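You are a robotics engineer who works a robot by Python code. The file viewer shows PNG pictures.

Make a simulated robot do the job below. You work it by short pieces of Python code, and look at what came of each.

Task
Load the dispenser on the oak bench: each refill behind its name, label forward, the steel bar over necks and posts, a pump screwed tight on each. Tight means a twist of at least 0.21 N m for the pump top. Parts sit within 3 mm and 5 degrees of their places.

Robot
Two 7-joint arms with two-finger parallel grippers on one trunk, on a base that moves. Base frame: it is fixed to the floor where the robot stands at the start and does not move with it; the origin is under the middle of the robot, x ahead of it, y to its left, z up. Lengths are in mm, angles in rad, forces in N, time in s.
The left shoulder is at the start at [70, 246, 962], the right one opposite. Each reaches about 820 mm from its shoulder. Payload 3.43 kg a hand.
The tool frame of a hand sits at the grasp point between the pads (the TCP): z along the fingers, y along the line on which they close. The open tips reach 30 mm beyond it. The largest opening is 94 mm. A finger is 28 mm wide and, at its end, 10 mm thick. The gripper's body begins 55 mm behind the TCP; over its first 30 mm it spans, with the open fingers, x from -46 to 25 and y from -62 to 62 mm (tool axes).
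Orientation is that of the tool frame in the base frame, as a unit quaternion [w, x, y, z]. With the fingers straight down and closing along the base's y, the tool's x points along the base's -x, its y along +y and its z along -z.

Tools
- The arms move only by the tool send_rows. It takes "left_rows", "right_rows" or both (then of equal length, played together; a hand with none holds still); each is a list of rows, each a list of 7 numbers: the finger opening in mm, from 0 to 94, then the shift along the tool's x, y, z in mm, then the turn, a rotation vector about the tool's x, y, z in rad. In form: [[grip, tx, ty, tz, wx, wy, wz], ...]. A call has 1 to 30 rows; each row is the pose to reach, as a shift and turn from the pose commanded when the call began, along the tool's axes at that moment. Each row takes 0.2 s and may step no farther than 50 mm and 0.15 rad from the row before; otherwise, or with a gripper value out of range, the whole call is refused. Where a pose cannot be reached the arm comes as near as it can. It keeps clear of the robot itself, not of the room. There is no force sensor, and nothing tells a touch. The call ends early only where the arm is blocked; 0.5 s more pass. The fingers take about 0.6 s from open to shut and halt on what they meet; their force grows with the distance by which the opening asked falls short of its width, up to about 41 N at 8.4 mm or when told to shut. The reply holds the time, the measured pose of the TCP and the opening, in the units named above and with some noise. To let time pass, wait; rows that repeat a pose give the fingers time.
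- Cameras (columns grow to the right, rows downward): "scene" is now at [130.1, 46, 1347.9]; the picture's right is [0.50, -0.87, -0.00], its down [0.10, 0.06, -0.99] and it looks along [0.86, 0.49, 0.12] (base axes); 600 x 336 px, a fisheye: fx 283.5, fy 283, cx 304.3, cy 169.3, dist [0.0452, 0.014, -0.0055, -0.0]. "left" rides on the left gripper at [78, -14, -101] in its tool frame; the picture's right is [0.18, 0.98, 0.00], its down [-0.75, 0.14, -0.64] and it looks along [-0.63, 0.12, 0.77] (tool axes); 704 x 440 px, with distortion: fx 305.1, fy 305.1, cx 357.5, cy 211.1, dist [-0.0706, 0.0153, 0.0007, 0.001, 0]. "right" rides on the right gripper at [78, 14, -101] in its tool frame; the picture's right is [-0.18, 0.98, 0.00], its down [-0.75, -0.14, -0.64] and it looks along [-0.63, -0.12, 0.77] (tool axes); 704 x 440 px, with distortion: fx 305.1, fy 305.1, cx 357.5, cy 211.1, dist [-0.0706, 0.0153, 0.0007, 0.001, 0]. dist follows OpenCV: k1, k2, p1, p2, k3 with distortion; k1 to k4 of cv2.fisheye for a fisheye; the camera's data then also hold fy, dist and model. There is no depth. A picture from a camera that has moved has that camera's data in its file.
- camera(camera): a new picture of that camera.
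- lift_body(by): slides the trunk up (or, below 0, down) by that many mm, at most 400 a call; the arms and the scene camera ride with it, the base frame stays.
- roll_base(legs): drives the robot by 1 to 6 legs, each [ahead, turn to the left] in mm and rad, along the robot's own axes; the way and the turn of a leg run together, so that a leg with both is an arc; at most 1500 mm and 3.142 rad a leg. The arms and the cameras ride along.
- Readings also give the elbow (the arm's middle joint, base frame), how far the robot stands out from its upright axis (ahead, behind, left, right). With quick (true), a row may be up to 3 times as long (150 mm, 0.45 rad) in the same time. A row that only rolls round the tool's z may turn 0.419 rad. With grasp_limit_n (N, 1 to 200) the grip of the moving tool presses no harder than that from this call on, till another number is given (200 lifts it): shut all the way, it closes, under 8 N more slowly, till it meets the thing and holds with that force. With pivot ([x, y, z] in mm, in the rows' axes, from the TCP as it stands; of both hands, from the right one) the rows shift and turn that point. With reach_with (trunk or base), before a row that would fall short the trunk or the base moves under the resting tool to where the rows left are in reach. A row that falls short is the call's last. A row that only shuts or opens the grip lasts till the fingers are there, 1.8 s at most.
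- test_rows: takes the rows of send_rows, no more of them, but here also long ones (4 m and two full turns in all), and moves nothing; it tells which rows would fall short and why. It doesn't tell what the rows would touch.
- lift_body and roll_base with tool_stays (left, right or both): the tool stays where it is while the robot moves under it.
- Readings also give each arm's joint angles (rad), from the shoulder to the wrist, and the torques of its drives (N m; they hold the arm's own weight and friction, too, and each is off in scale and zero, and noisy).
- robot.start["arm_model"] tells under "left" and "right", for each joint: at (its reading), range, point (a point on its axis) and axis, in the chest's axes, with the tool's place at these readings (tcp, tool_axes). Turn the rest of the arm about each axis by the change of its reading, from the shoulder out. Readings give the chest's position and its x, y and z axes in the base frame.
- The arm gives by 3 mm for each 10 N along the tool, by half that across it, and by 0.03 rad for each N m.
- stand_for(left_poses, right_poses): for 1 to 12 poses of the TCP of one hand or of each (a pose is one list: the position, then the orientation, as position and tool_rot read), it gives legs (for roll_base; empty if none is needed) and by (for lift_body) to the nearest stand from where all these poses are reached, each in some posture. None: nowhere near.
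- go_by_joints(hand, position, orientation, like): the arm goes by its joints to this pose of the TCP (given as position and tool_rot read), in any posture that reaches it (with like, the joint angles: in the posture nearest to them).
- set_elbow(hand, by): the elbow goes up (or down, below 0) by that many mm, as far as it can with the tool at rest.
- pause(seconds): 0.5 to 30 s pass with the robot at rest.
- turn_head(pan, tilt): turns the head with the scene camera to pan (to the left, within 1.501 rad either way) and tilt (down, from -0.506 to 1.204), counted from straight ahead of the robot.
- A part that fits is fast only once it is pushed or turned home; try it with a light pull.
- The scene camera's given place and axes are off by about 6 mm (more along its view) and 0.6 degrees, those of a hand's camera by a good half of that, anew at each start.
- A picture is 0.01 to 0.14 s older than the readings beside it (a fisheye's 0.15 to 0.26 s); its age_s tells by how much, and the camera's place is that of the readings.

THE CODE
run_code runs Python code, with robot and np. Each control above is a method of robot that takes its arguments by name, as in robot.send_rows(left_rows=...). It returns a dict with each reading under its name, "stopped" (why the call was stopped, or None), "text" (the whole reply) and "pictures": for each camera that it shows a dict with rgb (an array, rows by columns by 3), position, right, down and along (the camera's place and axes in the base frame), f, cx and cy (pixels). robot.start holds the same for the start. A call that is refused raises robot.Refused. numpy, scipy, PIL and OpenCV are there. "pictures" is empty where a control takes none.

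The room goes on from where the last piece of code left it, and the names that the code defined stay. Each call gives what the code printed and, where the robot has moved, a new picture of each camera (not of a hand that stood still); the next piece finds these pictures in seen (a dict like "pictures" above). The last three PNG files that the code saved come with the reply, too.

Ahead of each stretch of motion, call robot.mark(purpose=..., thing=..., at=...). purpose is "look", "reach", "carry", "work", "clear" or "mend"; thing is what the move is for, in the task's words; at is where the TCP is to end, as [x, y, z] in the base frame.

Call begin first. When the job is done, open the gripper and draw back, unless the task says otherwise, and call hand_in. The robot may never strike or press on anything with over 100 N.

Request:
begin()

```text
The code runs in /workdir/runs/start0.
time_s: 0.0
left_position: [503.3, 222.6, 1062.3]
left_tool_rot: [-0.001, 0.0, 1.0, 0.0]
left_grip_width: 94.1
left_joint angles: [2.871, 0.157, 0.244, 1.363, 0.387, -1.88, 0.803]
left_joint torques: [13.93, -0.63, 0.63, -9.77, -0.09, -0.16, 0.0]
left_elbow: [175.1, 286.5, 1230.0]
right_position: [583.7, -167.0, 1112.5]
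right_tool_rot: [0.0, 0.0, 1.0, 0.0]
right_grip_width: 94.0
right_joint angles: [2.335, 0.037, 0.742, 0.45, 1.482, 2.613, 2.356]
right_joint torques: [18.25, 1.31, 2.58, -4.89, -0.15, 0.03, 0.07]
right_elbow: [295.0, -235.0, 1147.1]
trunk travel left (down, up): [-542.0, 298.0]
robot x, y, heading: [3.8, -4.6, 0.001]
stands out: [644.0, 272.0, 346.0, 315.0]
chest position: [0.6, -0.2, 961.6]
chest axes: [[1.0, 0.0, -0.0002], [0.0, 1.0, 0.0], [0.0002, 0.0, 1.0]]
head pan, tilt: [0.522, -0.12]
at 0 s; pictures: scene, right, left
```

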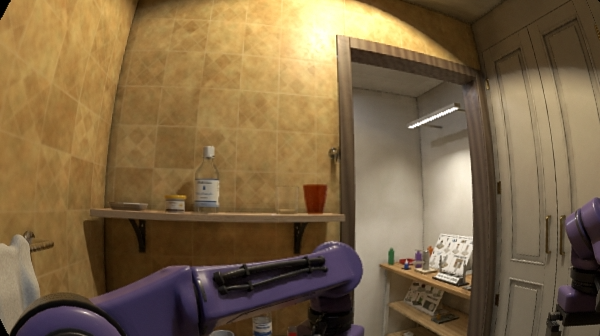

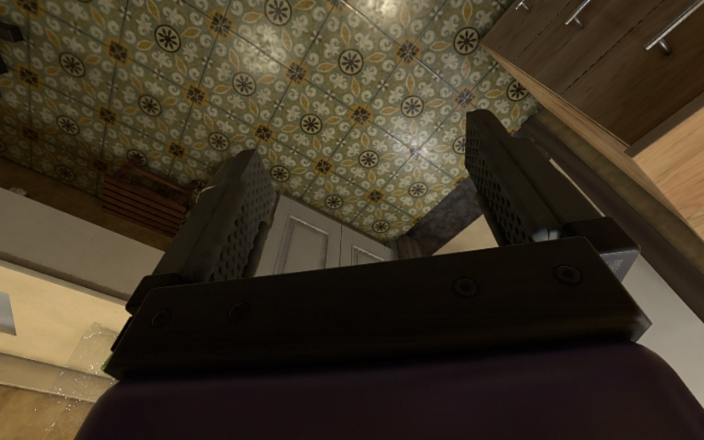

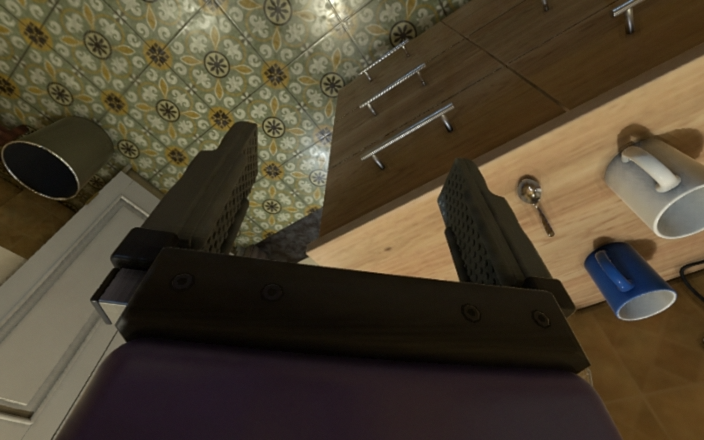

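```python
import pprint
s=robot.start
for k,v in s.items():
    if k=='pictures':
        for c,p in v.items():
            print(c,{kk:(vv if kk!='rgb' else vv.shape) for kk,vv in p.items()})
    else:
        print(k, v)
from PIL import Image
im=Image.fromarray(s['pictures']['scene']['rgb']); im.resize((1800,1008),Image.LANCZOS).save('s0.png')
print([m for m in dir(robot) if not m.startswith('_')])
```

```text
stopped None
text time_s: 0.0
left_position: [503.3, 222.6, 1062.3]
left_tool_rot: [-0.001, 0.0, 1.0, 0.0]
left_grip_width: 94.1
left_joint angles: [2.871, 0.157, 0.244, 1.363, 0.387, -1.88, 0.803]
left_joint torques: [13.93, -0.63, 0.63, -9.77, -0.09, -0.16, 0.0]
left_elbow: [175.1, 286.5, 1230.0]
right_position: [583.7, -167.0, 1112.5]
right_tool_rot: [0.0, 0.0, 1.0, 0.0]
right_grip_width: 94.0
right_joint angles: [2.335, 0.037, 0.742, 0.45, 1.482, 2.613, 2.356]
right_joint torques: [18.25, 1.31, 2.58, -4.89, -0.15, 0.03, 0.07]
right_elbow: [295.0, -235.0, 1147.1]
trunk travel left (down, up): [-542.0, 298.0]
robot x, y, heading: [3.8, -4.6, 0.001]
stands out: [644.0, 272.0, 346.0, 315.0]
chest position: [0.6, -0.2, 961.6]
chest axes: [[1.0, 0.0, -0.0002], [0.0, 1.0, 0.0], [0.0002, 0.0, 1.0]]
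head pan, tilt: [0.522, -0.12]
time_s 0.0
left_position [503.3, 222.6, 1062.3]
left_tool_rot [-0.001, 0.0, 1.0, 0.0]
left_grip_width 94.1
left_joint angles [2.871, 0.157, 0.244, 1.363, 0.387, -1.88, 0.803]
left_joint torques [13.93, -0.63, 0.63, -9.77, -0.09, -0.16, 0.0]
left_elbow [175.1, 286.5, 1230.0]
right_position [583.7, -167.0, 1112.5]
right_tool_rot [0.0, 0.0, 1.0, 0.0]
right_grip_width 94.0
right_joint angles [2.335, 0.037, 0.742, 0.45, 1.482, 2.613, 2.356]
right_joint torques [18.25, 1.31, 2.58, -4.89, -0.15, 0.03, 0.07]
right_elbow [295.0, -235.0, 1147.1]
trunk travel left (down, up) [-542.0, 298.0]
robot x, y, heading [3.8, -4.6, 0.001]
stands out [644.0, 272.0, 346.0, 315.0]
chest position [0.6, -0.2, 961.6]
chest axes [[1.0, 0.0, -0.0002], [0.0, 1.0, 0.0], [0.0002, 0.0, 1.0]]
head pan, tilt [0.522, -0.12]
scene {'position': array([ 130.1,   46. , 1347.9]), 'right': array([ 4.985e-01, -8.669e-01, -1.000e-04]), 'down': array([ 0.1042,  0.06  , -0.9927]), 'along': array([0.8606, 0.4949, 0.1202]), 'f': 283.5, 'cx': 304.3, 'cy': 169.3, 'fy': 283.0, 'dist': array([ 0.0452,  0.014 , -0.0055, -0.    ]), 'model': 'fisheye', 'age_s': 0.227, 'rgb': (336, 600, 3)}
right {'position': array([ 506.5, -152.5, 1213.7]), 'right': array([0.1841, 0.9829, 0.0014]), 'down': array([ 0.7529, -0.1418,  0.6427]), 'along': array([ 0.632 , -0.1172, -0.7661]), 'f': 305.1, 'cx': 357.5, 'cy': 211.1, 'fy': 305.1, 'dist': array([-0.0706,  0.0153,  0.0007,  0.001 ,  0.    ]), 'model': 'radial', 'age_s': 0.051, 'rgb': (440, 704, 3)}
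left {'position': array([ 425.6,  208.3, 1163.4]), 'right': array([-1.837e-01,  9.829e-01, -5.000e-04]), 'down': array([0.7534, 0.1412, 0.6422]), 'along': array([ 0.6314,  0.1175, -0.7665]), 'f': 305.1, 'cx': 357.5, 'cy': 211.1, 'fy': 305.1, 'dist': array([-0.0706,  0.0153,  0.0007,  0.001 ,  0.    ]), 'model': 'radial', 'age_s': 0.052, 'rgb': (440, 704, 3)}
arm_model {'left': {'at': [2.87054, 0.15725, 0.2447, 1.3631, 0.38729, -1.87902, 0.80303], 'range': [[-1.15192, 2.96706], [-0.40143, 2.56563], [-2.56563, 2.56563], [0.03491, 2.51327], [-2.86234, 2.86234], [-2.86234, 2.86234], [-3.00197, 3.00197]], 'point': [[69.9, 177.0, 0.1], [69.9, 246.3, 0.1], [92.8, 259.9, 82.7], [174.4, 284.5, 269.0], [281.1, 268.9, 295.6], [503.8, 223.0, 290.6], [503.8, 223.0, 235.6]], 'axis': [[0.0, -1.0, 0.0], [-0.9635, 0.0, 0.2676], [-0.2643, -0.1566, -0.9517], [0.1927, 0.9583, -0.2112], [-0.9792, 0.2018, 0.0221], [-0.6234, -0.6011, 0.5], [-0.0005, 0.0002, 1.0]], 'slides': [False, False, False, False, False, False, False], 'tcp': [503.9, 222.9, 100.6], 'tool_axes': [[-1.0, 0.0002, -0.0005], [0.0002, 1.0, -0.0002], [0.0005, -0.0002, -1.0]]}, 'right': {'at': [2.33508, 0.03595, 0.74176, 0.45012, 1.48266, 2.61328, 2.35567], 'range': [[-1.15192, 2.96706], [-0.40143, 2.56563], [-2.56563, 2.56563], [0.03491, 2.51327], [-2.86234, 2.86234], [-2.86234, 2.86234], [-3.00197, 3.00197]], 'point': [[69.9, -177.1, 0.1], [69.9, -246.3, 0.1], [132.5, -249.4, 60.1], [294.4, -236.7, 185.0], [383.7, -227.2, 250.4], [583.6, -167.7, 341.0], [583.7, -167.7, 286.0]], 'axis': [[0.0, -1.0, 0.0], [0.6921, 0.0, -0.7218], [0.7214, -0.0359, 0.6916], [-0.4485, 0.7367, 0.506], [0.8791, 0.2614, 0.3985], [0.613, 0.6125, -0.4991], [0.001, 0.0008, -1.0]], 'slides': [False, False, False, False, False, False, False], 'tcp': [583.8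, -167.6, 151.0], 'tool_axes': [[-1.0, -0.0001, -0.001], [-0.0001, 1.0, 0.0008], [0.001, 0.0008, -1.0]]}}
['Refused', 'start']
at 0 s; pictures: s0.png
```

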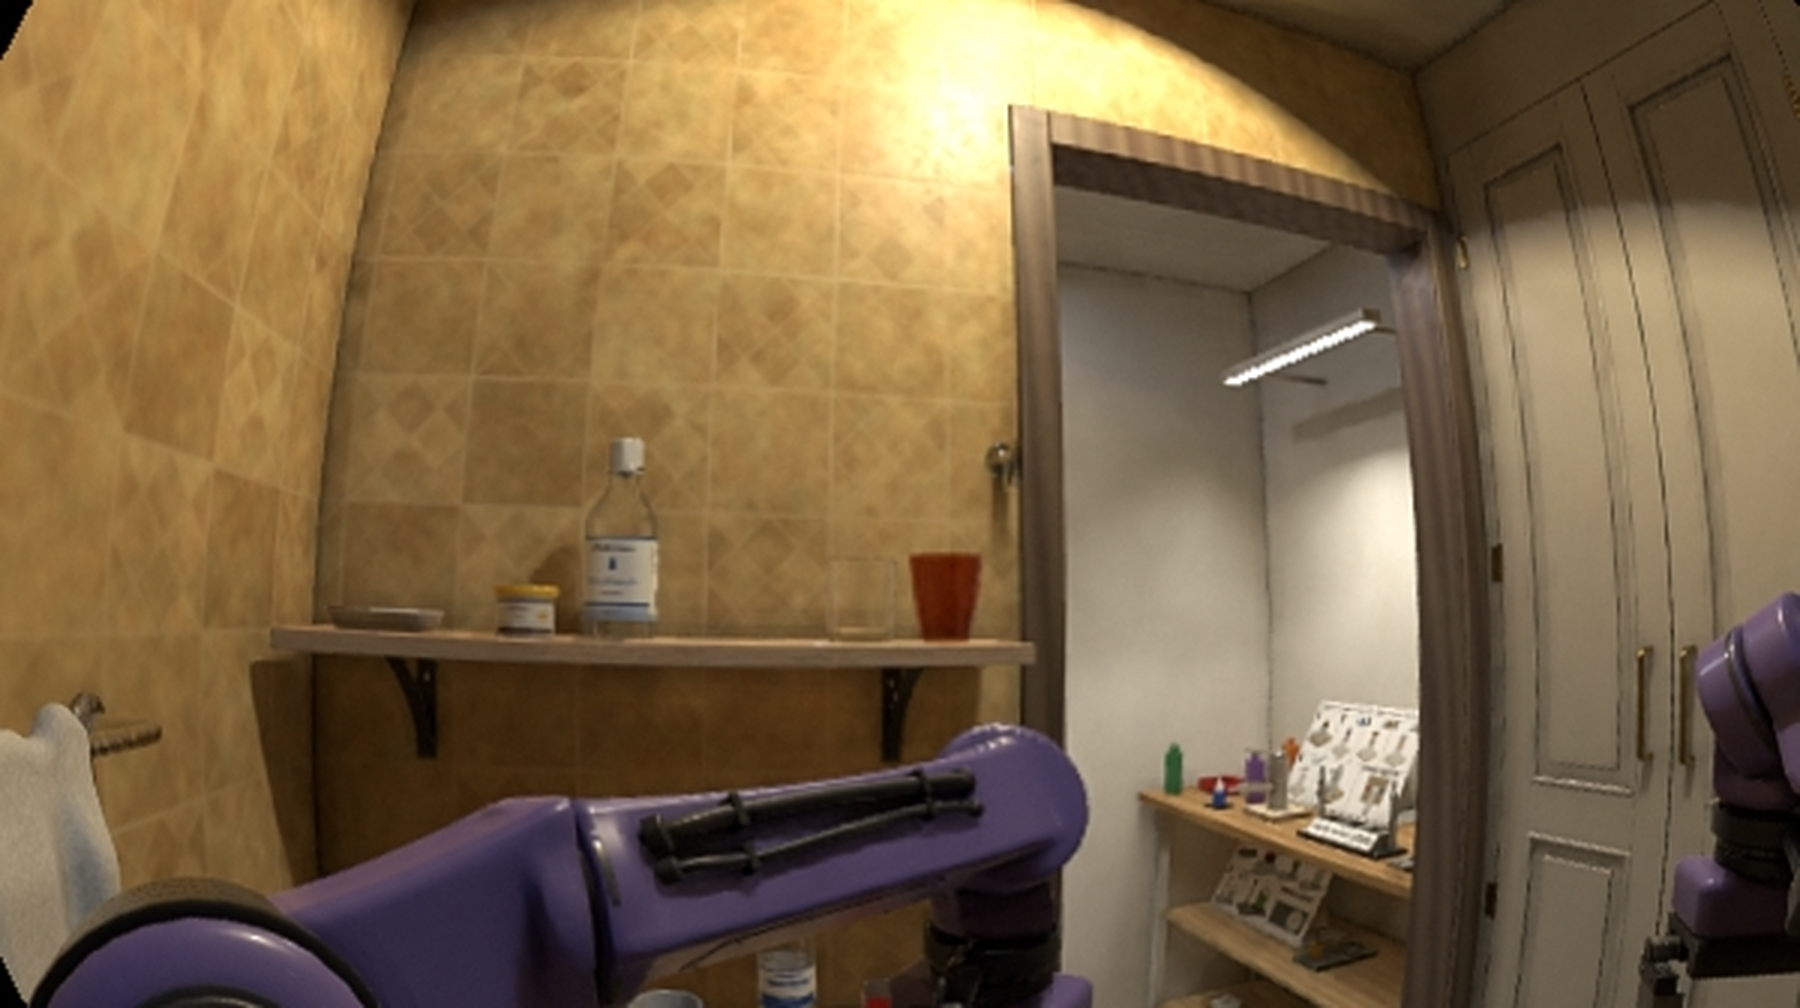

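```python
import cv2, numpy as np
from PIL import Image, ImageDraw
from scipy.spatial.transform import Rotation as Rot
np.set_printoptions(precision=3,suppress=True,linewidth=160)
def Rm(p): return np.array([p['right'],p['down'],p['along']],float).T
def Kd(p):
    return np.array([[p['f'],0,p['cx']],[0,p.get('fy',p['f']),p['cy']],[0,0,1.]]), np.array(p['dist'],float)
def ray(p,u,v):
    K,D=Kd(p); pt=np.array([[[u,v]]],float)
    if p['model']=='fisheye':
        x=(u-K[0,2])/K[0,0]; y=(v-K[1,2])/K[1,1]; td=np.hypot(x,y); t=td
        for i in range(30):
            f=t*(1+D[0]*t**2+D[1]*t**4+D[2]*t**6+D[3]*t**8)-td
            df=1+3*D[0]*t**2+5*D[1]*t**4+7*D[2]*t**6+9*D[3]*t**8
            t-=f/df
        d=np.array([np.sin(t)*x/max(td,1e-9),np.sin(t)*y/max(td,1e-9),np.cos(t)])
    else:
        n=cv2.undistortPointsIter(pt,K,D,None,None,(3,100,1e-9))[0,0]; d=np.array([n[0],n[1],1.])
    d=Rm(p)@d
    return d/np.linalg.norm(d)
def proj(p,P):
    P=np.atleast_2d(np.array(P,float)); K,D=Kd(p)
    c=(P-p['position'])@np.linalg.inv(Rm(p)).T
    if p['model']=='fisheye':
        r=np.hypot(c[:,0],c[:,1]); t=np.arctan2(r,c[:,2])
        td=t*(1+D[0]*t**2+D[1]*t**4+D[2]*t**6+D[3]*t**8)
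        x=td*c[:,0]/np.maximum(r,1e-9); y=td*c[:,1]/np.maximum(r,1e-9)
    else:
        a=c[:,0]/c[:,2]; b=c[:,1]/c[:,2]; r2=a*a+b*b
        k=1+D[0]*r2+D[1]*r2**2+D[4]*r2**3
        x=a*k+2*D[2]*a*b+D[3]*(r2+2*a*a); y=b*k+D[2]*(r2+2*b*b)+2*D[3]*a*b
    return np.stack([K[0,0]*x+K[0,2],K[1,1]*y+K[1,2]],1)
def onz(p,u,v,z):
    d=ray(p,u,v); return p['position']+d*(z-p['position'][2])/d[2]
def onplane(p,u,v,P0,n):
    d=ray(p,u,v); n=np.array(n,float); return p['position']+d*((np.array(P0)-p['position'])@n)/(d@n)
def tri(obs):
    A=np.zeros((3,3)); b=np.zeros(3)
    for p,u,v in obs:
        d=ray(p,u,v); M=np.eye(3)-np.outer(d,d); A+=M; b+=M@p['position']
    X=np.linalg.solve(A,b)
    return X,[np.round(proj(p,X)[0]-[u,v],1) for p,u,v in obs]
def crop(p,box=None,k=3,name='c.png',grid=None,pts=None,gamma=1.0):
    rgb=p['rgb'] if isinstance(p,dict) else p
    if gamma!=1: rgb=(255*(rgb/255.)**gamma).astype(np.uint8)
    if box is None: box=(0,0,rgb.shape[1],rgb.shape[0])
    x0,y0,x1,y1=[int(b) for b in box]
    im=Image.fromarray(rgb).crop((x0,y0,x1,y1)).resize(((x1-x0)*k,(y1-y0)*k),Image.BICUBIC)
    d=ImageDraw.Draw(im)
    if grid:
        for x in range(-(-x0//grid)*grid,x1,grid):
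            X=(x-x0+.5)*k; d.line([(X,0),(X,8)],fill=(255,255,0)); d.text((X+2,8),str(x),fill=(255,255,0))
            for y in range(-(-y0//grid)*grid,y1,grid):
                Y=(y-y0+.5)*k; d.line([(X-2,Y),(X+2,Y)],fill=(0,255,255)); d.line([(X,Y-2),(X,Y+2)],fill=(0,255,255))
        for y in range(-(-y0//grid)*grid,y1,grid):
            Y=(y-y0+.5)*k; d.line([(0,Y),(8,Y)],fill=(255,255,0)); d.text((10,Y-5),str(y),fill=(255,255,0))
    if pts is not None:
        for u,v in pts:
            X=(u-x0+.5)*k; Y=(v-y0+.5)*k; d.ellipse([X-1.5,Y-1.5,X+1.5,Y+1.5],fill=(255,0,0))
    im.save(name); return im
S0=robot.start['pictures']['scene']
robot.mark(purpose="look",thing="doorway and the oak bench",at=[583.7,-167.0,1112.5])
r=robot.turn_head(pan=0.0,tilt=0.45)
print(r['text'])
```

```text
time_s: 1.4
left_position: [503.3, 222.6, 1062.3]
left_tool_rot: [-0.001, 0.0, 1.0, 0.0]
left_grip_width: 94.1
left_joint angles: [2.871, 0.157, 0.244, 1.363, 0.387, -1.88, 0.803]
left_joint torques: [13.74, -0.54, 0.88, -10.33, -0.06, -0.22, -0.01]
left_elbow: [175.1, 286.5, 1230.0]
right_position: [583.8, -167.0, 1112.4]
right_tool_rot: [0.0, 0.0, 1.0, 0.0]
right_grip_width: 94.0
right_joint angles: [2.335, 0.037, 0.742, 0.45, 1.482, 2.613, 2.356]
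right_joint torques: [18.05, 1.51, 2.26, -5.12, -0.05, -0.04, 0.02]
right_elbow: [295.0, -235.0, 1147.1]
trunk travel left (down, up): [-542.0, 298.0]
robot x, y, heading: [3.8, -4.6, 0.001]
stands out: [644.0, 272.0, 346.0, 315.0]
chest position: [0.7, -0.2, 961.6]
chest axes: [[1.0, 0.0, -0.0002], [0.0, 1.0, 0.0], [0.0002, 0.0, 1.0]]
head pan, tilt: [0.0, 0.449]
at 1 s; pictures: scene
```

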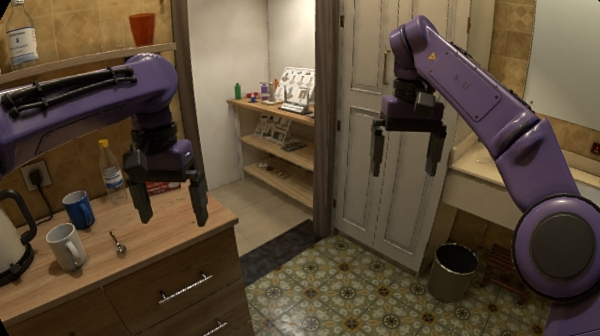

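```python
S1=seen['scene']; print({k:v for k,v in S1.items() if k!='rgb'})
crop(S1,None,3,'a.png',grid=20,gamma=0.7)
crop(S1,(180,40,380,300),5,'b.png',grid=20,gamma=0.7)
```

```text
{'position': array([ 147.4,    0. , 1292.4]), 'right': array([-0.001, -1.   ,  0.   ]), 'down': array([-0.435,  0.   , -0.901]), 'along': array([ 0.901, -0.001, -0.435]), 'f': 283.5, 'cx': 304.3, 'cy': 169.3, 'fy': 283.0, 'dist': array([ 0.045,  0.014, -0.005, -0.   ]), 'model': 'fisheye', 'age_s': 0.238}
at 1 s; pictures: a.png, b.png
```

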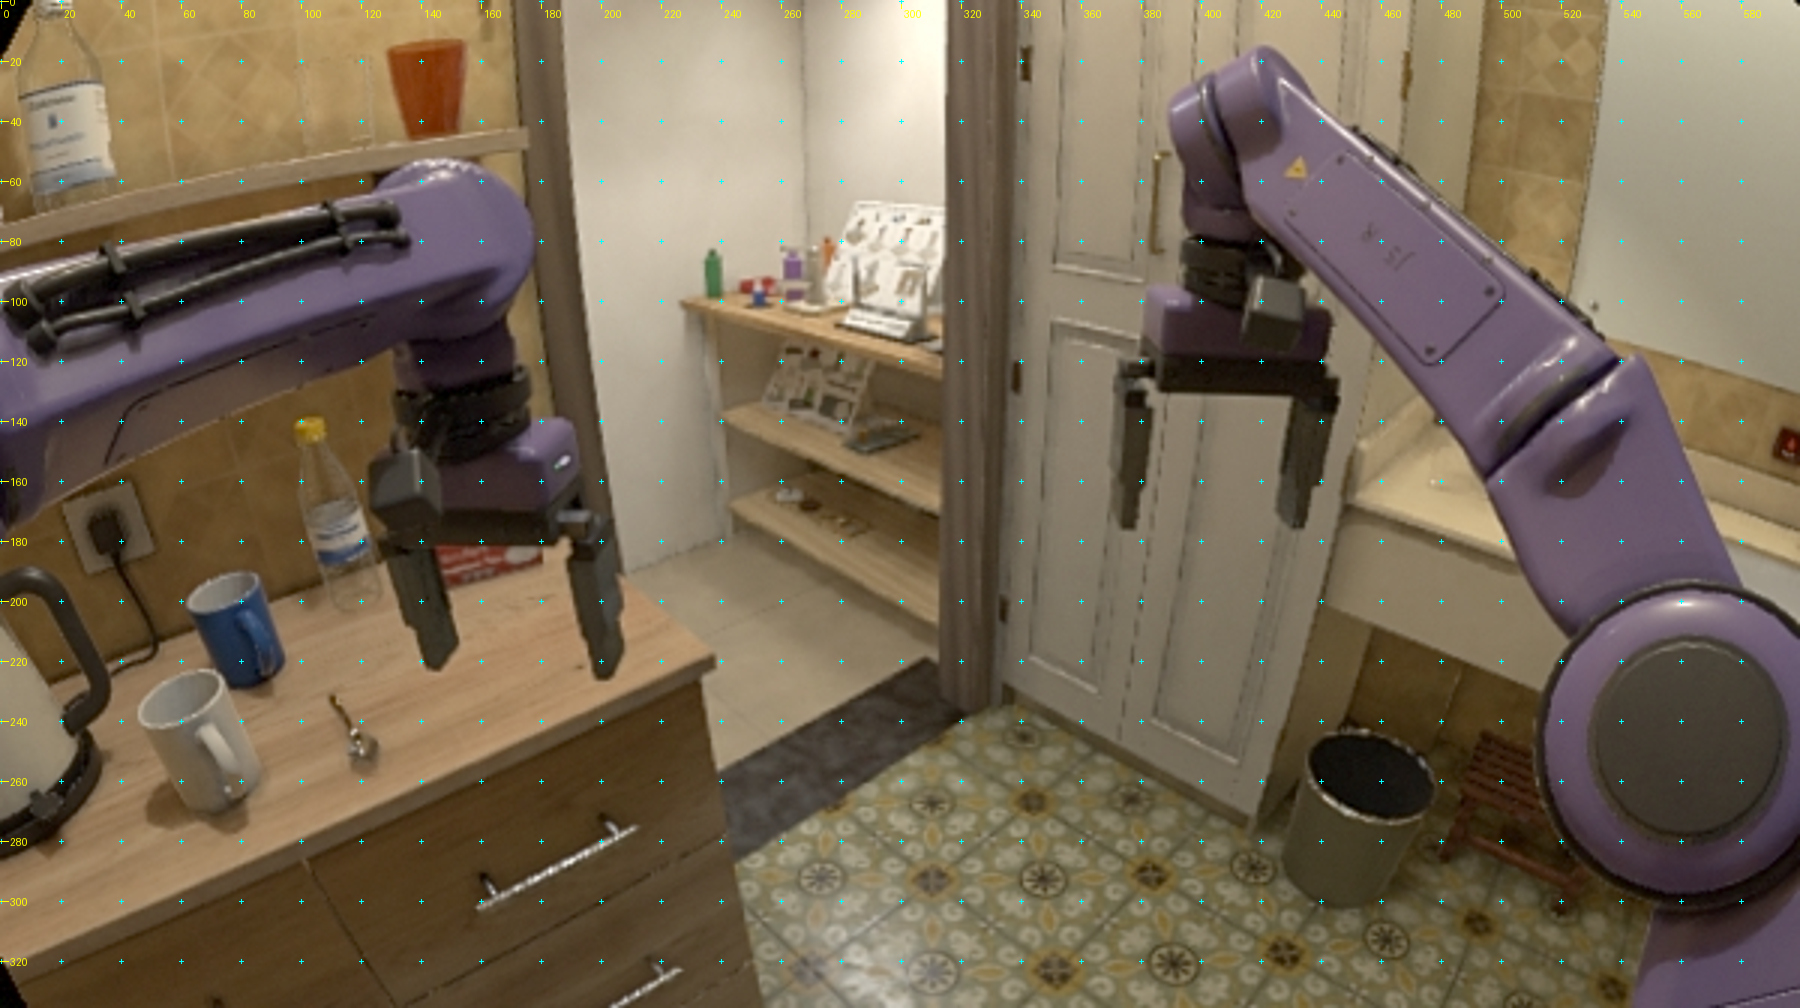

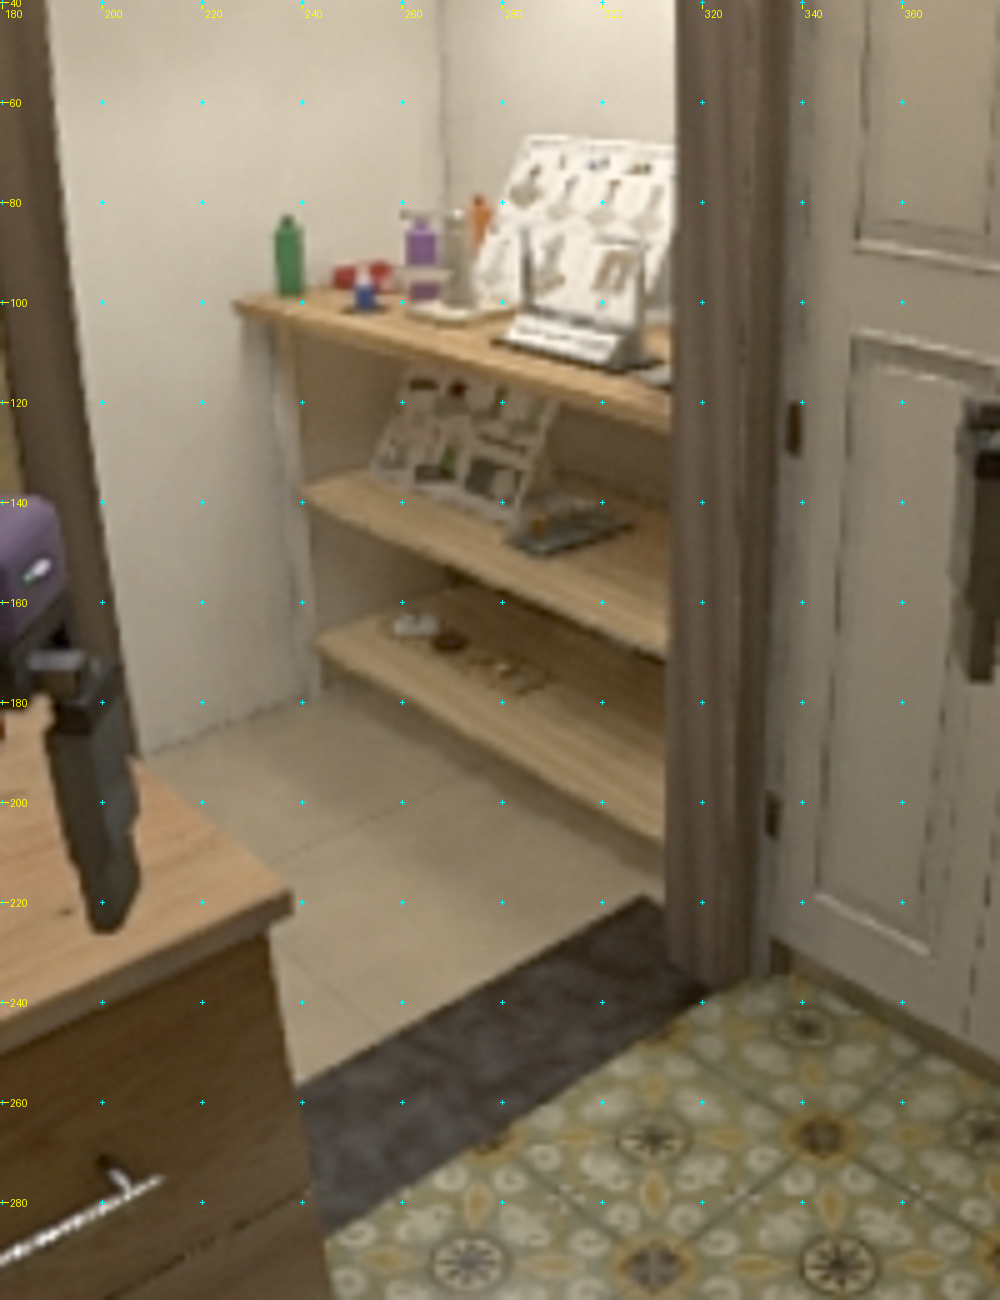

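```python
for n,(u,v) in dict(jambR_near=(322,238),jambR_far=(313,232),trimR=(333,235),thr_far_R=(308.5,219),thr_far_L=(239,257),thr_near_L=(245,286),thr_near2=(280,266.5),ward1=(338,235),ward2=(418,277),bin=(446,302),wall1=(209,190),wall2=(241,178.5),bench_leg=(244,178)).items():
    print(n,onz(S1,u,v,0))
for z in (750,800,850,900):
    print(z,'cab corner',onz(S1,238,218,z),onz(S1,0,320,z),onz(S1,207,191,z),'bench',onz(S1,226,100,z),onz(S1,313,121,z))
# left jamb bearing
for (u,v) in [(188,0),(193,80),(203,170)]:
    d=ray(S1,u,v); print(np.degrees(np.arctan2(d[1],d[0])))
for (u,v) in [(315,0),(314,120),(313,230),(337,0),(333,230)]:
    d=ray(S1,u,v); print(np.degrees(np.arctan2(d[1],d[0])))
L0=robot.start['pictures']['left'];R0=robot.start['pictures']['right']
print(tri([(S1,238,218),(L0,307,253)]))
print(tri([(S1,121,249),(L0,529,189)]))
crop(L0,None,2,'a.png',grid=40,gamma=0.7)
crop(R0,None,2,'b.png',grid=40,gamma=0.7)
```

```text
jambR_near [1706.952 -126.112    0.   ]
jambR_far [1776.238  -64.293    0.   ]
trimR [1739.405 -206.932    0.   ]
thr_far_R [1938.734  -33.742    0.   ]
thr_far_L [1499.991  427.346    0.   ]
thr_near_L [1252.154  346.122    0.   ]
thr_near2 [1423.206  151.211    0.   ]
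ward1 [1738.553 -242.975    0.   ]
ward2 [1294.03  -702.113    0.   ]
bin [1078.02  -810.066    0.   ]
wall1 [2378.262  893.033    0.   ]
wall2 [2614.657  629.09     0.   ]
bench_leg [2625.686  600.506    0.   ]
750 cab corner [900.623 218.552 750.   ] [362.087 796.837 750.   ] [1075.597  380.7    750.   ] bench [2822.975  758.636  750.   ] [2039.935  -61.294  750.   ]
800 cab corner [831.189 198.405 800.   ] [342.297 723.382 800.   ] [990.033 345.606 800.   ] bench [2576.333  688.703  800.   ] [1865.476  -55.643  800.   ]
850 cab corner [761.755 178.258 850.   ] [322.506 649.927 850.   ] [904.469 310.512 850.   ] bench [2329.69  618.77  850.  ] [1691.016  -49.993  850.   ]
900 cab corner [692.32  158.112 900.   ] [302.716 576.472 900.   ] [818.905 275.418 900.   ] bench [2083.048  548.837  900.   ] [1516.557  -44.343  900.   ]
21.795474995260275
21.957921112023715
22.373978680776244
-2.0602791193721877
-2.0613149376771935
-2.2495540753885046
-6.220156475365894
-7.316394344530469
(array([824.739, 195.33 , 807.215]), [array([ 0.3, -0.7]), array([ 0.6, -1.2])])
(array([606.896, 461.736, 850.011]), [array([-1.5, -0.3]), array([-3.4, -0.3])])
at 1 s; pictures: a.png, b.png
```

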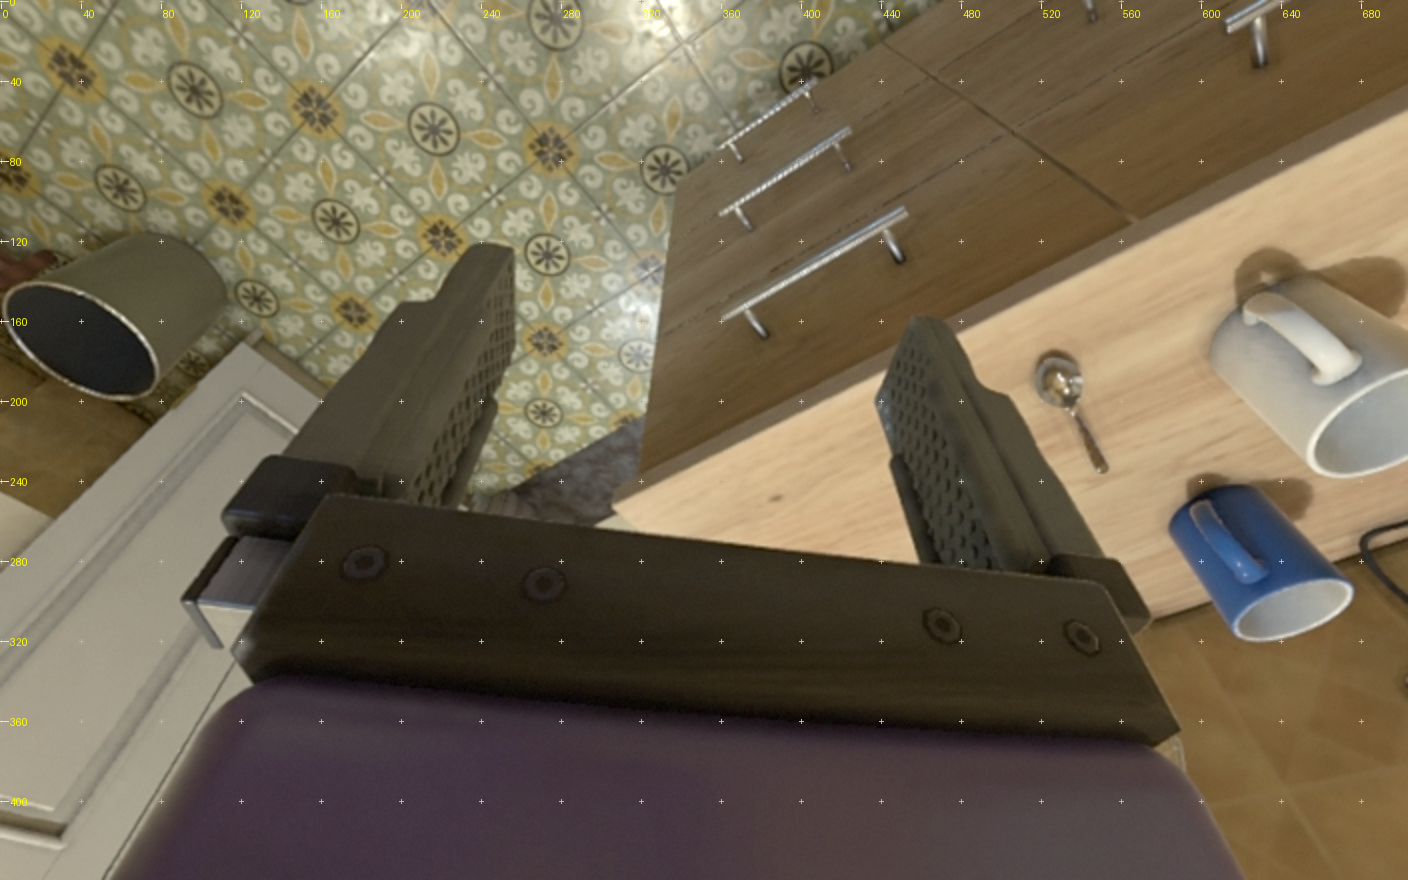

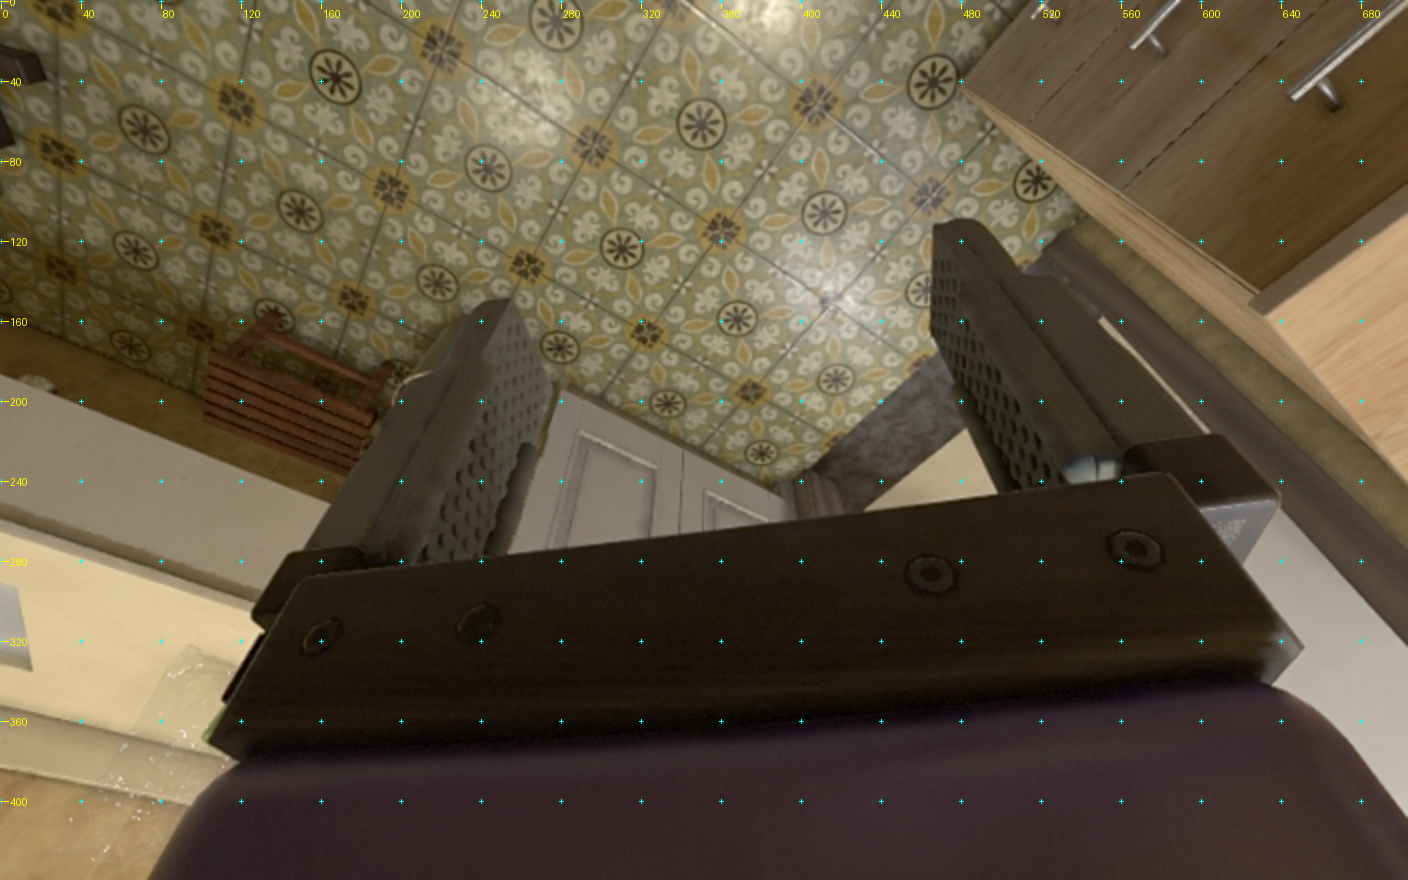

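```python
TH=np.radians(44.0)
def room(P):
    P=np.array(P,float); c,s=np.cos(TH),np.sin(TH); return np.array([c*P[0]+s*P[1],-s*P[0]+c*P[1]])
def unroom(u,v,z=0):
    c,s=np.cos(TH),np.sin(TH); return np.array([c*u-s*v,s*u+c*v,z+0*u])
def ortho(p,z,ur,vr,mm=2.5,name=None,grid=200,gamma=0.7,ret=False):
    # picture: up = +u, left = +v
    us=np.arange(ur[1],ur[0],-mm); vs=np.arange(vr[1],vr[0],-mm)
    U,V=np.meshgrid(us,vs,indexing='ij'); P=unroom(U.ravel(),V.ravel(),z).T
    q=proj(p,P); c=(P-p['position'])@Rm(p); 
    bad=(c[:,2]<0.45*np.linalg.norm(c,axis=1)) if p['model']!='fisheye' else c[:,2]<0
    q[bad]=-10
    im=cv2.remap(p['rgb'],q[:,0].reshape(U.shape).astype('f4'),q[:,1].reshape(U.shape).astype('f4'),cv2.INTER_CUBIC)
    im=Image.fromarray((255*(im/255.)**gamma).astype(np.uint8)); d=ImageDraw.Draw(im)
    if grid:
        for u in range(-(-int(ur[0])//grid)*grid,int(ur[1]),grid):
            Y=(ur[1]-u)/mm; d.text((2,Y-5),str(u),fill=(255,255,0))
            for v in range(-(-int(vr[0])//grid)*grid,int(vr[1]),grid):
                X=(vr[1]-v)/mm; d.line([(X-3,Y),(X+3,Y)],fill=(255,0,0)); d.line([(X,Y-3),(X,Y+3)],fill=(255,0,0))
        for v in range(-(-int(vr[0])//grid)*grid,int(vr[1]),grid):
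            d.text(((vr[1]-v)/mm-10,2),str(v),fill=(255,255,0))
    if name: im.save(name)
    return im
ortho(S1,0,(-600,2600),(-2200,400),3,'a.png')
ortho(R0,0,(-800,1600),(-2000,400),2.5,'b.png')
ortho(L0,0,(-800,1600),(-2000,400),2.5,'c.png')
```

```text
at 1 s; pictures: a.png, b.png, c.png
```

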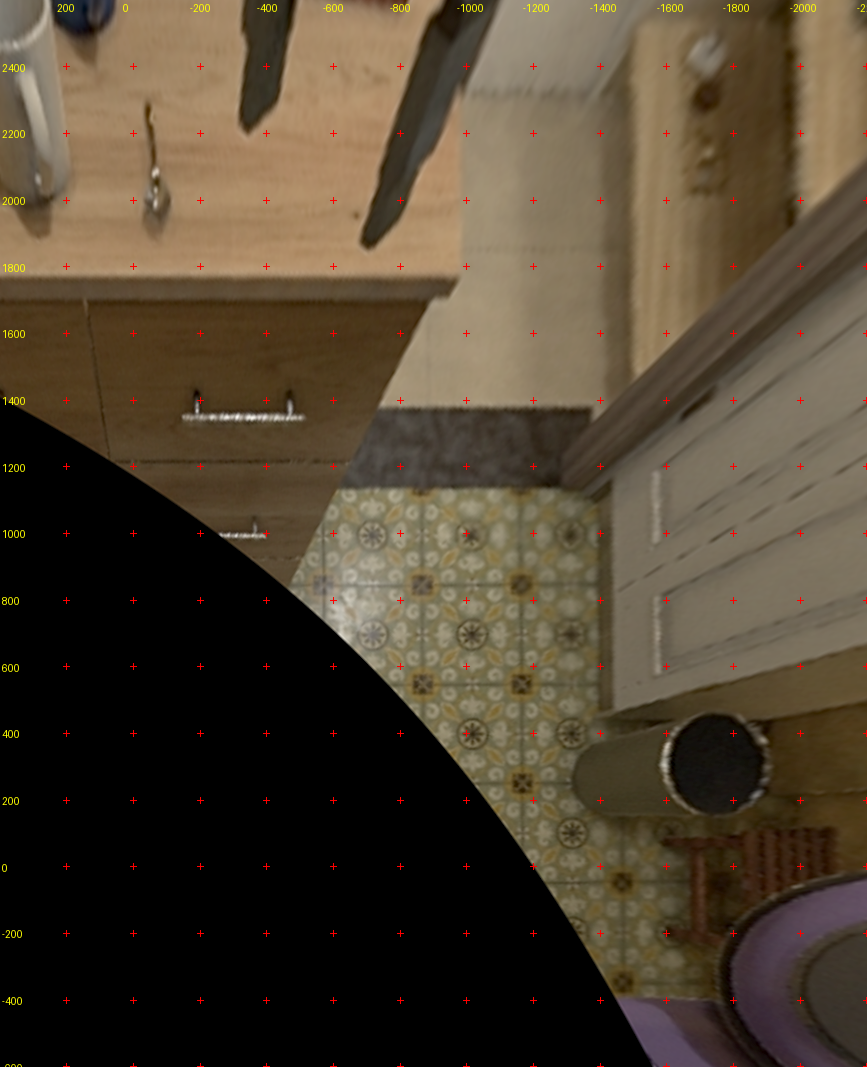

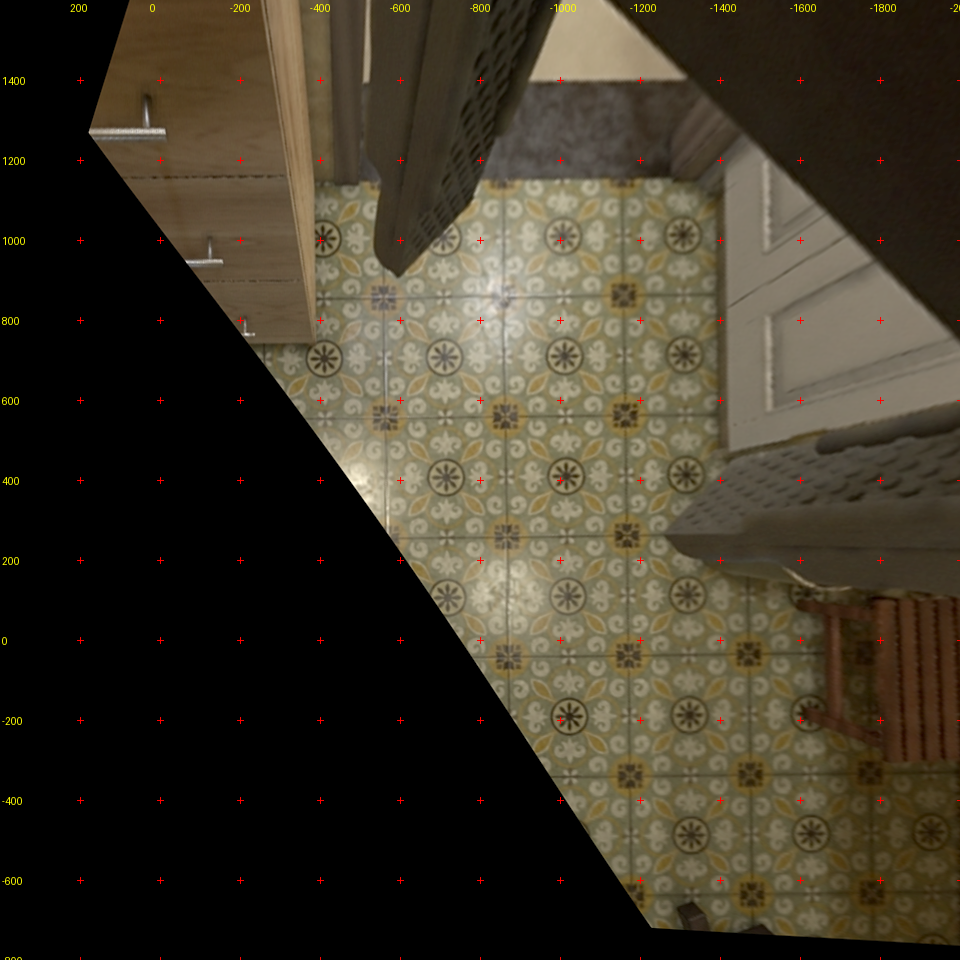

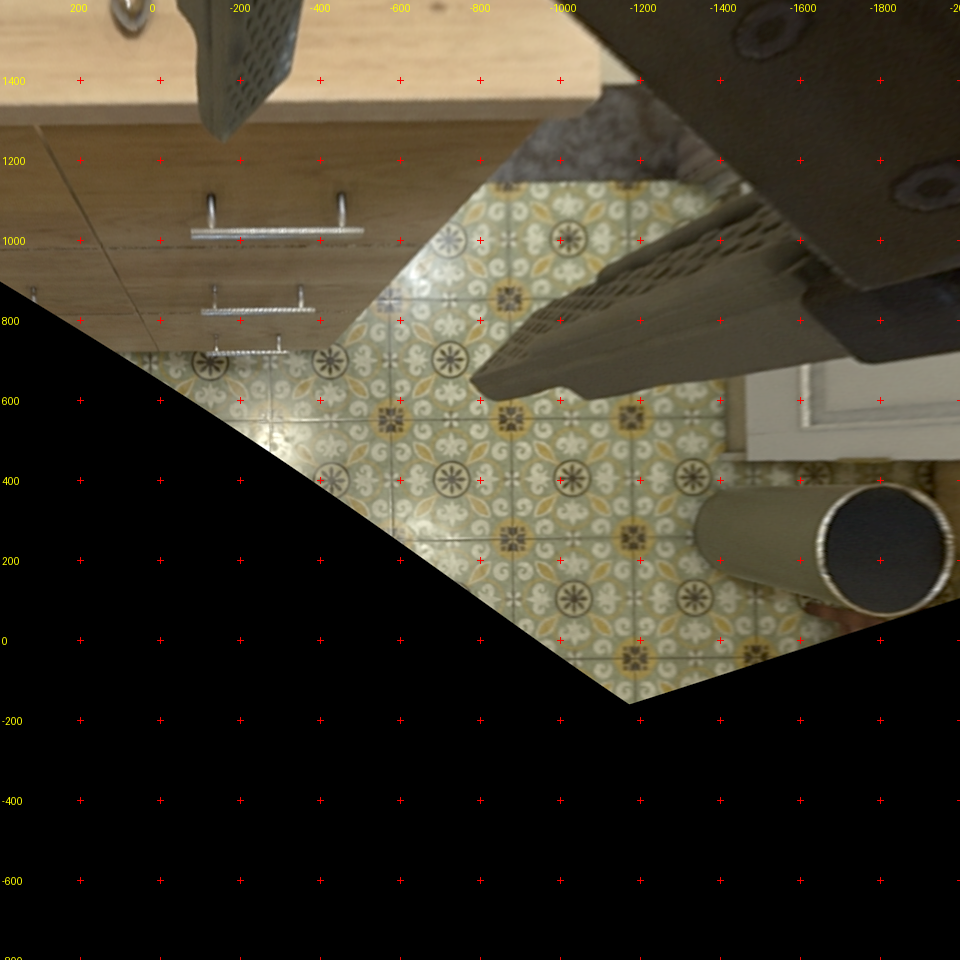

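```python
from scipy.spatial.transform import Slerp
from scipy.optimize import least_squares
AM=robot.start['arm_model']
def q2R(q): return Rot.from_quat([q[1],q[2],q[3],q[0]]).as_matrix()
def R2q(R):
    x,y,z,w=Rot.from_matrix(R).as_quat(); return [float(w),float(x),float(y),float(z)]
def fk(h,q,full=False):
    m=AM[h]; T=np.eye(4); pts=[]
    for i in range(7):
        a=np.array(m['axis'][i]); a=a/np.linalg.norm(a); p=np.array(m['point'][i])
        pts.append((T@np.r_[p,1])[:3])
        R=Rot.from_rotvec(a*(q[i]-m['at'][i])).as_matrix(); Ti=np.eye(4); Ti[:3,:3]=R; Ti[:3,3]=p-R@p
        T=T@Ti
    P=(T@np.r_[m['tcp'],1])[:3]; R=T[:3,:3]@np.array(m['tool_axes']).T
    return (P,R,pts) if full else (P,R)
ST=dict(r)
def upd(res):
    global ST
    for k,v in res.items():
        if k not in('pictures','text'): ST[k]=v
    return res
def chest():
    return np.array(ST['chest position']),np.array(ST['chest axes']).T
def pose(h): return np.array(ST[h+'_position'],float),q2R(ST[h+'_tool_rot'])
def ik(h,P,R,q0=None,ch=None,w=0.02):
    c,C=ch or chest(); Pl=C.T@(np.array(P)-c); Rl=C.T@R
    q0=np.array(ST[h+'_joint angles'] if q0 is None else q0,float); rg=np.array(AM[h]['range'])
    def f(q):
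        p,Rr=fk(h,q); return np.r_[(p-Pl)/100,Rot.from_matrix(Rr@Rl.T).as_rotvec()*2,w*(q-q0)]
    s=least_squares(f,np.clip(q0,rg[:,0]+.03,rg[:,1]-.03),bounds=(rg[:,0]+.02,rg[:,1]-.02))
    e=f(s.x); return s.x,np.linalg.norm(e[:3])*100,np.linalg.norm(e[3:6])/2
def short(res):
    print('t',res.get('time_s'),'stopped:',res.get('stopped'))
    for h in('left','right'):
        if h+'_position' in res: print(' ',h,res[h+'_position'],res[h+'_tool_rot'],'g',res[h+'_grip_width'],'q',res.get(h+'_joint angles'),'el',res.get(h+'_elbow'))
    print('  base',res.get('robot x, y, heading'),'chest',res.get('chest position'),'out',res.get('stands out'))
RD=np.diag([-1.,1,-1])
for h,P in (('left',[370,185,1060]),('right',[370,-185,1060])):
    q,e,a=ik(h,P,RD); p,Rr,pts=fk(h,q,True); print(h,q,e,a,pts[3],pts[5])
pl,_=pose('left'); pr,_=pose('right')
dl=RD.T@(np.array([370,185,1060])-pl); dr=RD.T@(np.array([370,-185,1060])-pr)
t=robot.test_rows(left_rows=[[94,*(dl*k/6),0,0,0] for k in range(1,7)],right_rows=[[94,*(dr*k/6),0,0,0] for k in range(1,7)])
print(t['text'])
```

```text
left [ 2.947  0.706  0.843  1.868  0.095 -2.076  1.534] 0.03816634739969746 0.00015780965646807095 [134.518 417.202 226.604] [369.285 185.233 288.475]
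right [2.947 0.59  0.755 1.738 1.838 2.211 2.982] 17.672410655480007 0.14967747416986316 [ 139.795 -390.534  242.982] [ 399.366 -185.231  299.623]
right hand would fall short: row 6 (row 6: joint 6, 7 at its end (1 is at the shoulder); short by 19.0 mm and 0.0 rad; another posture of the arm reaches the last pose; with reach_with the robot looks for a place from which the rows are in reach)
at 1 s; pictures: scene
```

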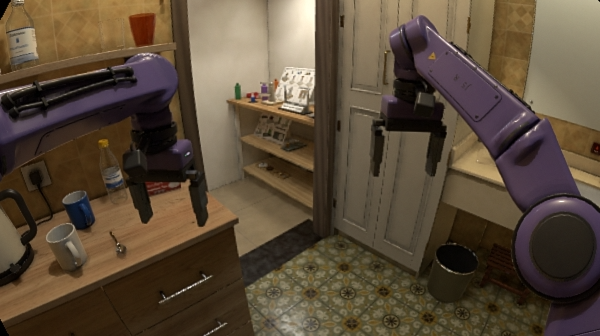

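```python
def ikpath(h,P1,R1,q0=None,P0=None,R0=None,n=10,ch=None,verbose=False):
    q=np.array(ST[h+'_joint angles'] if q0 is None else q0,float)
    c,C=ch or chest()
    p,Rr=fk(h,q); P0=c+C@p if P0 is None else P0; R0=C@Rr if R0 is None else R0
    sl=Slerp([0,1],Rot.from_matrix([R0,R1])); worst=0
    for k in range(1,n+1):
        q,e,a=ik(h,P0+(np.array(P1)-P0)*k/n,sl(k/n).as_matrix(),q,ch=(c,C)); worst=max(worst,e,a*100)
        if verbose: print(k,q,round(e,1),round(a,3),fk(h,q,True)[2][3])
    return q,worst,c+C@fk(h,q,True)[2][3]
for z in (900,850,800):
  for x in (380,410):
    for h,P in (('left',[x,200,z]),('right',[x,-200,z])):
        print(h,P,*ikpath(h,P,RD))
dl=RD.T@(np.array([390,200,850])-pl); dr=RD.T@(np.array([390,-200,850])-pr)
t=robot.test_rows(left_rows=[[94,*(dl*k/8),0,0,0] for k in range(1,9)],right_rows=[[94,*(dr*k/8),0,0,0] for k in range(1,9)])
print(t['text'])
```

```text
left [380, 200, 900] [ 2.947  0.673  0.498  2.201 -0.327 -1.434  1.208] 0.016547355902530737 [ 141.577  415.508 1187.407]
right [380, -200, 900] [1.261 0.962 2.316 2.183 0.44  2.842 2.982] 11.22059063428402 [ 251.497 -471.446  924.875]
left [410, 200, 900] [ 2.947  0.482  0.398  2.093 -0.21  -1.321  0.998] 0.011371880368081877 [ 148.01   370.07  1213.332]
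right [410, -200, 900] [1.314 0.906 2.25  2.084 0.393 2.842 2.982] 4.436347648040105 [ 265.633 -460.066  929.573]
left [380, 200, 850] [ 2.933  0.515  0.364  2.26  -0.371 -1.147  1.041] 0.016510842539106896 [ 150.869  379.392 1207.607]
right [380, -200, 850] [0.991 0.93  2.44  2.253 0.262 2.842 2.982] 7.462390850767229 [ 240.618 -467.065  877.28 ]
left [410, 200, 850] [ 2.914  0.314  0.283  2.149 -0.18  -1.057  0.805] 0.010825318523805411 [ 161.158  327.474 1226.004]
right [410, -200, 850] [1.074 0.881 2.357 2.148 0.229 2.842 2.982] 1.3164358490634611 [ 256.79  -456.388  884.486]
left [380, 200, 800] [ 2.862  0.334  0.271  2.291 -0.363 -0.867  0.87 ] 0.01622875268808453 [ 174.116  333.587 1219.207]
right [380, -200, 800] [0.779 0.882 2.495 2.291 0.078 2.842 2.982] 2.1817888037667044 [ 226.307 -458.673  837.52 ]
left [410, 200, 800] [ 2.828  0.157  0.207  2.179 -0.112 -0.824  0.62 ] 0.005247155037976524 [ 186.554  285.347 1225.696]
right [410, -200, 800] [0.859 0.848 2.43  2.179 0.1   2.794 2.982] 0.0707036367891306 [ 241.157 -450.852  844.086]
every row is in reach
at 1 s; pictures: scene
```

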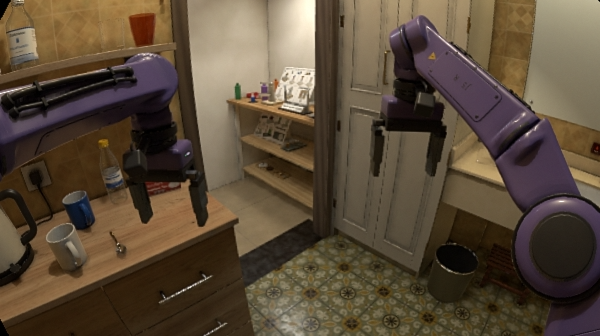

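```python
rng=np.random.default_rng(0)
def allik(h,P,R,ch=None,n=60):
    rg=np.array(AM[h]['range']); out=[]
    for i in range(n):
        q0=rng.uniform(rg[:,0],rg[:,1]); q,e,a=ik(h,P,R,q0,ch,w=0.002)
        if e<1 and a<0.01: out.append(np.r_[q,fk(h,q,True)[2][3]])
    return np.array(out)
for h,P in (('right',[420,-200,800]),('left',[420,200,800])):
    o=allik(h,P,RD); o=o[np.argsort(np.abs(o[:,8]))]; print(h); print(o[:18])
```

```text
right
[[   2.856   -0.381   -0.011    2.141   -2.838    0.903    2.599  174.098 -138.863  249.66 ]
 [   2.856   -0.381   -0.011    2.141   -2.838    0.903    2.599  174.097 -138.863  249.66 ]
 [   2.856   -0.381   -0.011    2.141   -2.838    0.903    2.599  174.098 -138.863  249.66 ]
 [   2.856   -0.381   -0.011    2.141   -2.838    0.903    2.599  174.098 -138.863  249.66 ]
 [   2.855   -0.381   -0.011    2.14     0.779   -0.903   -0.066  174.2   -138.868  249.619]
 [   2.856   -0.379   -0.01     2.14     0.776   -0.902   -0.064  174.255 -139.421  249.834]
 [   2.856   -0.353    0.       2.14     0.734   -0.888   -0.039  174.96  -146.259  252.358]
 [   2.85    -0.195    0.064    2.14     0.475   -0.827    0.136  179.672 -188.347  263.295]
 [   2.845   -0.127    0.091    2.14     0.359   -0.812    0.224  181.956 -207.025  265.771]
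 [   2.84    -0.077    0.111    2.14     0.273   -0.807    0.291  183.707 -220.762  266.7  ]
 [   2.76     0.319    0.289    2.141    2.324    0.917   -2.788  199.644 -329.176  247.038]
 [   2.752    0.344    0.303    2.14    -0.364   -0.932    0.869  200.834 -335.661  244.131]
 [   2.751    0.346    0.303    2.141    2.282    0.933   -2.764  200.83  -336.195  243.937]
 [   2.695    0.488    0.389    2.141   -0.52    -1.037    1.039  207.377 -372.242  223.526]
 [   2.657    0.563    0.441    2.141   -0.587   -1.102    1.119  210.823 -390.023  210.254]
 [   2.647    0.582    0.454    2.141    1.931    1.119   -2.61   211.621 -394.493  206.581]
 [   2.595    0.66     0.521    2.141   -0.663   -1.196    1.218  215.403 -412.035  189.945]
 [   2.569    0.695    0.555    2.141   -0.687   -1.234    1.253  217.085 -419.63   181.686]]
left
[[  2.855  -0.381  -0.013   2.141  -2.838   0.903   2.598 174.155 138.843 249.641]
 [  2.855  -0.381  -0.013   2.141  -2.838   0.903   2.598 174.155 138.843 249.641]
 [  2.855  -0.381  -0.013   2.141  -2.838   0.903   2.598 174.156 138.845 249.641]
 [  2.855  -0.381  -0.013   2.141   0.78   -0.903  -0.068 174.19  138.849 249.629]
 [  2.855  -0.381  -0.013   2.141   0.78   -0.903  -0.068 174.19  138.849 249.629]
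 [  2.855  -0.381  -0.013   2.141   0.779  -0.903  -0.068 174.192 138.874 249.639]
 [  2.855  -0.292   0.024   2.141   0.637  -0.86    0.022 176.638 162.268 257.456]
 [  2.839  -0.066   0.114   2.141   0.255  -0.806   0.304 183.977 223.783 266.87 ]
 [  2.828   0.014   0.147   2.141   0.119  -0.808   0.416 186.929 245.982 266.541]
 [  2.782   0.244   0.249   2.141  -0.234  -0.875   0.737 196.211 309.08  254.641]
 [  2.669   0.545   0.425   2.141   1.985   1.085  -2.629 209.583 385.773 213.929]
 [  2.618   0.631   0.492   2.141   1.863   1.166  -2.592 213.595 405.617 196.713]
 [  2.544   0.726   0.584   2.141  -0.708  -1.268   1.282 218.203 426.318 174.131]
 [ -0.607   2.404  -2.546   2.141  -0.715  -1.28    1.292 218.727 428.54  171.361]
 [  2.525   0.747   0.608   2.141   1.699   1.292  -2.561 219.162 430.619 168.724]
 [  2.48    0.791   0.661   2.141  -0.747  -1.345   1.345 221.356 439.384 156.518]
 [  2.473   0.797   0.669   2.141   1.628   1.353  -2.555 221.594 440.528 154.862]
 [ -0.679   2.335  -2.46    2.141  -0.755  -1.365   1.36  222.1   442.286 152.139]]
at 1 s; pictures: none, as the robot has not moved
```

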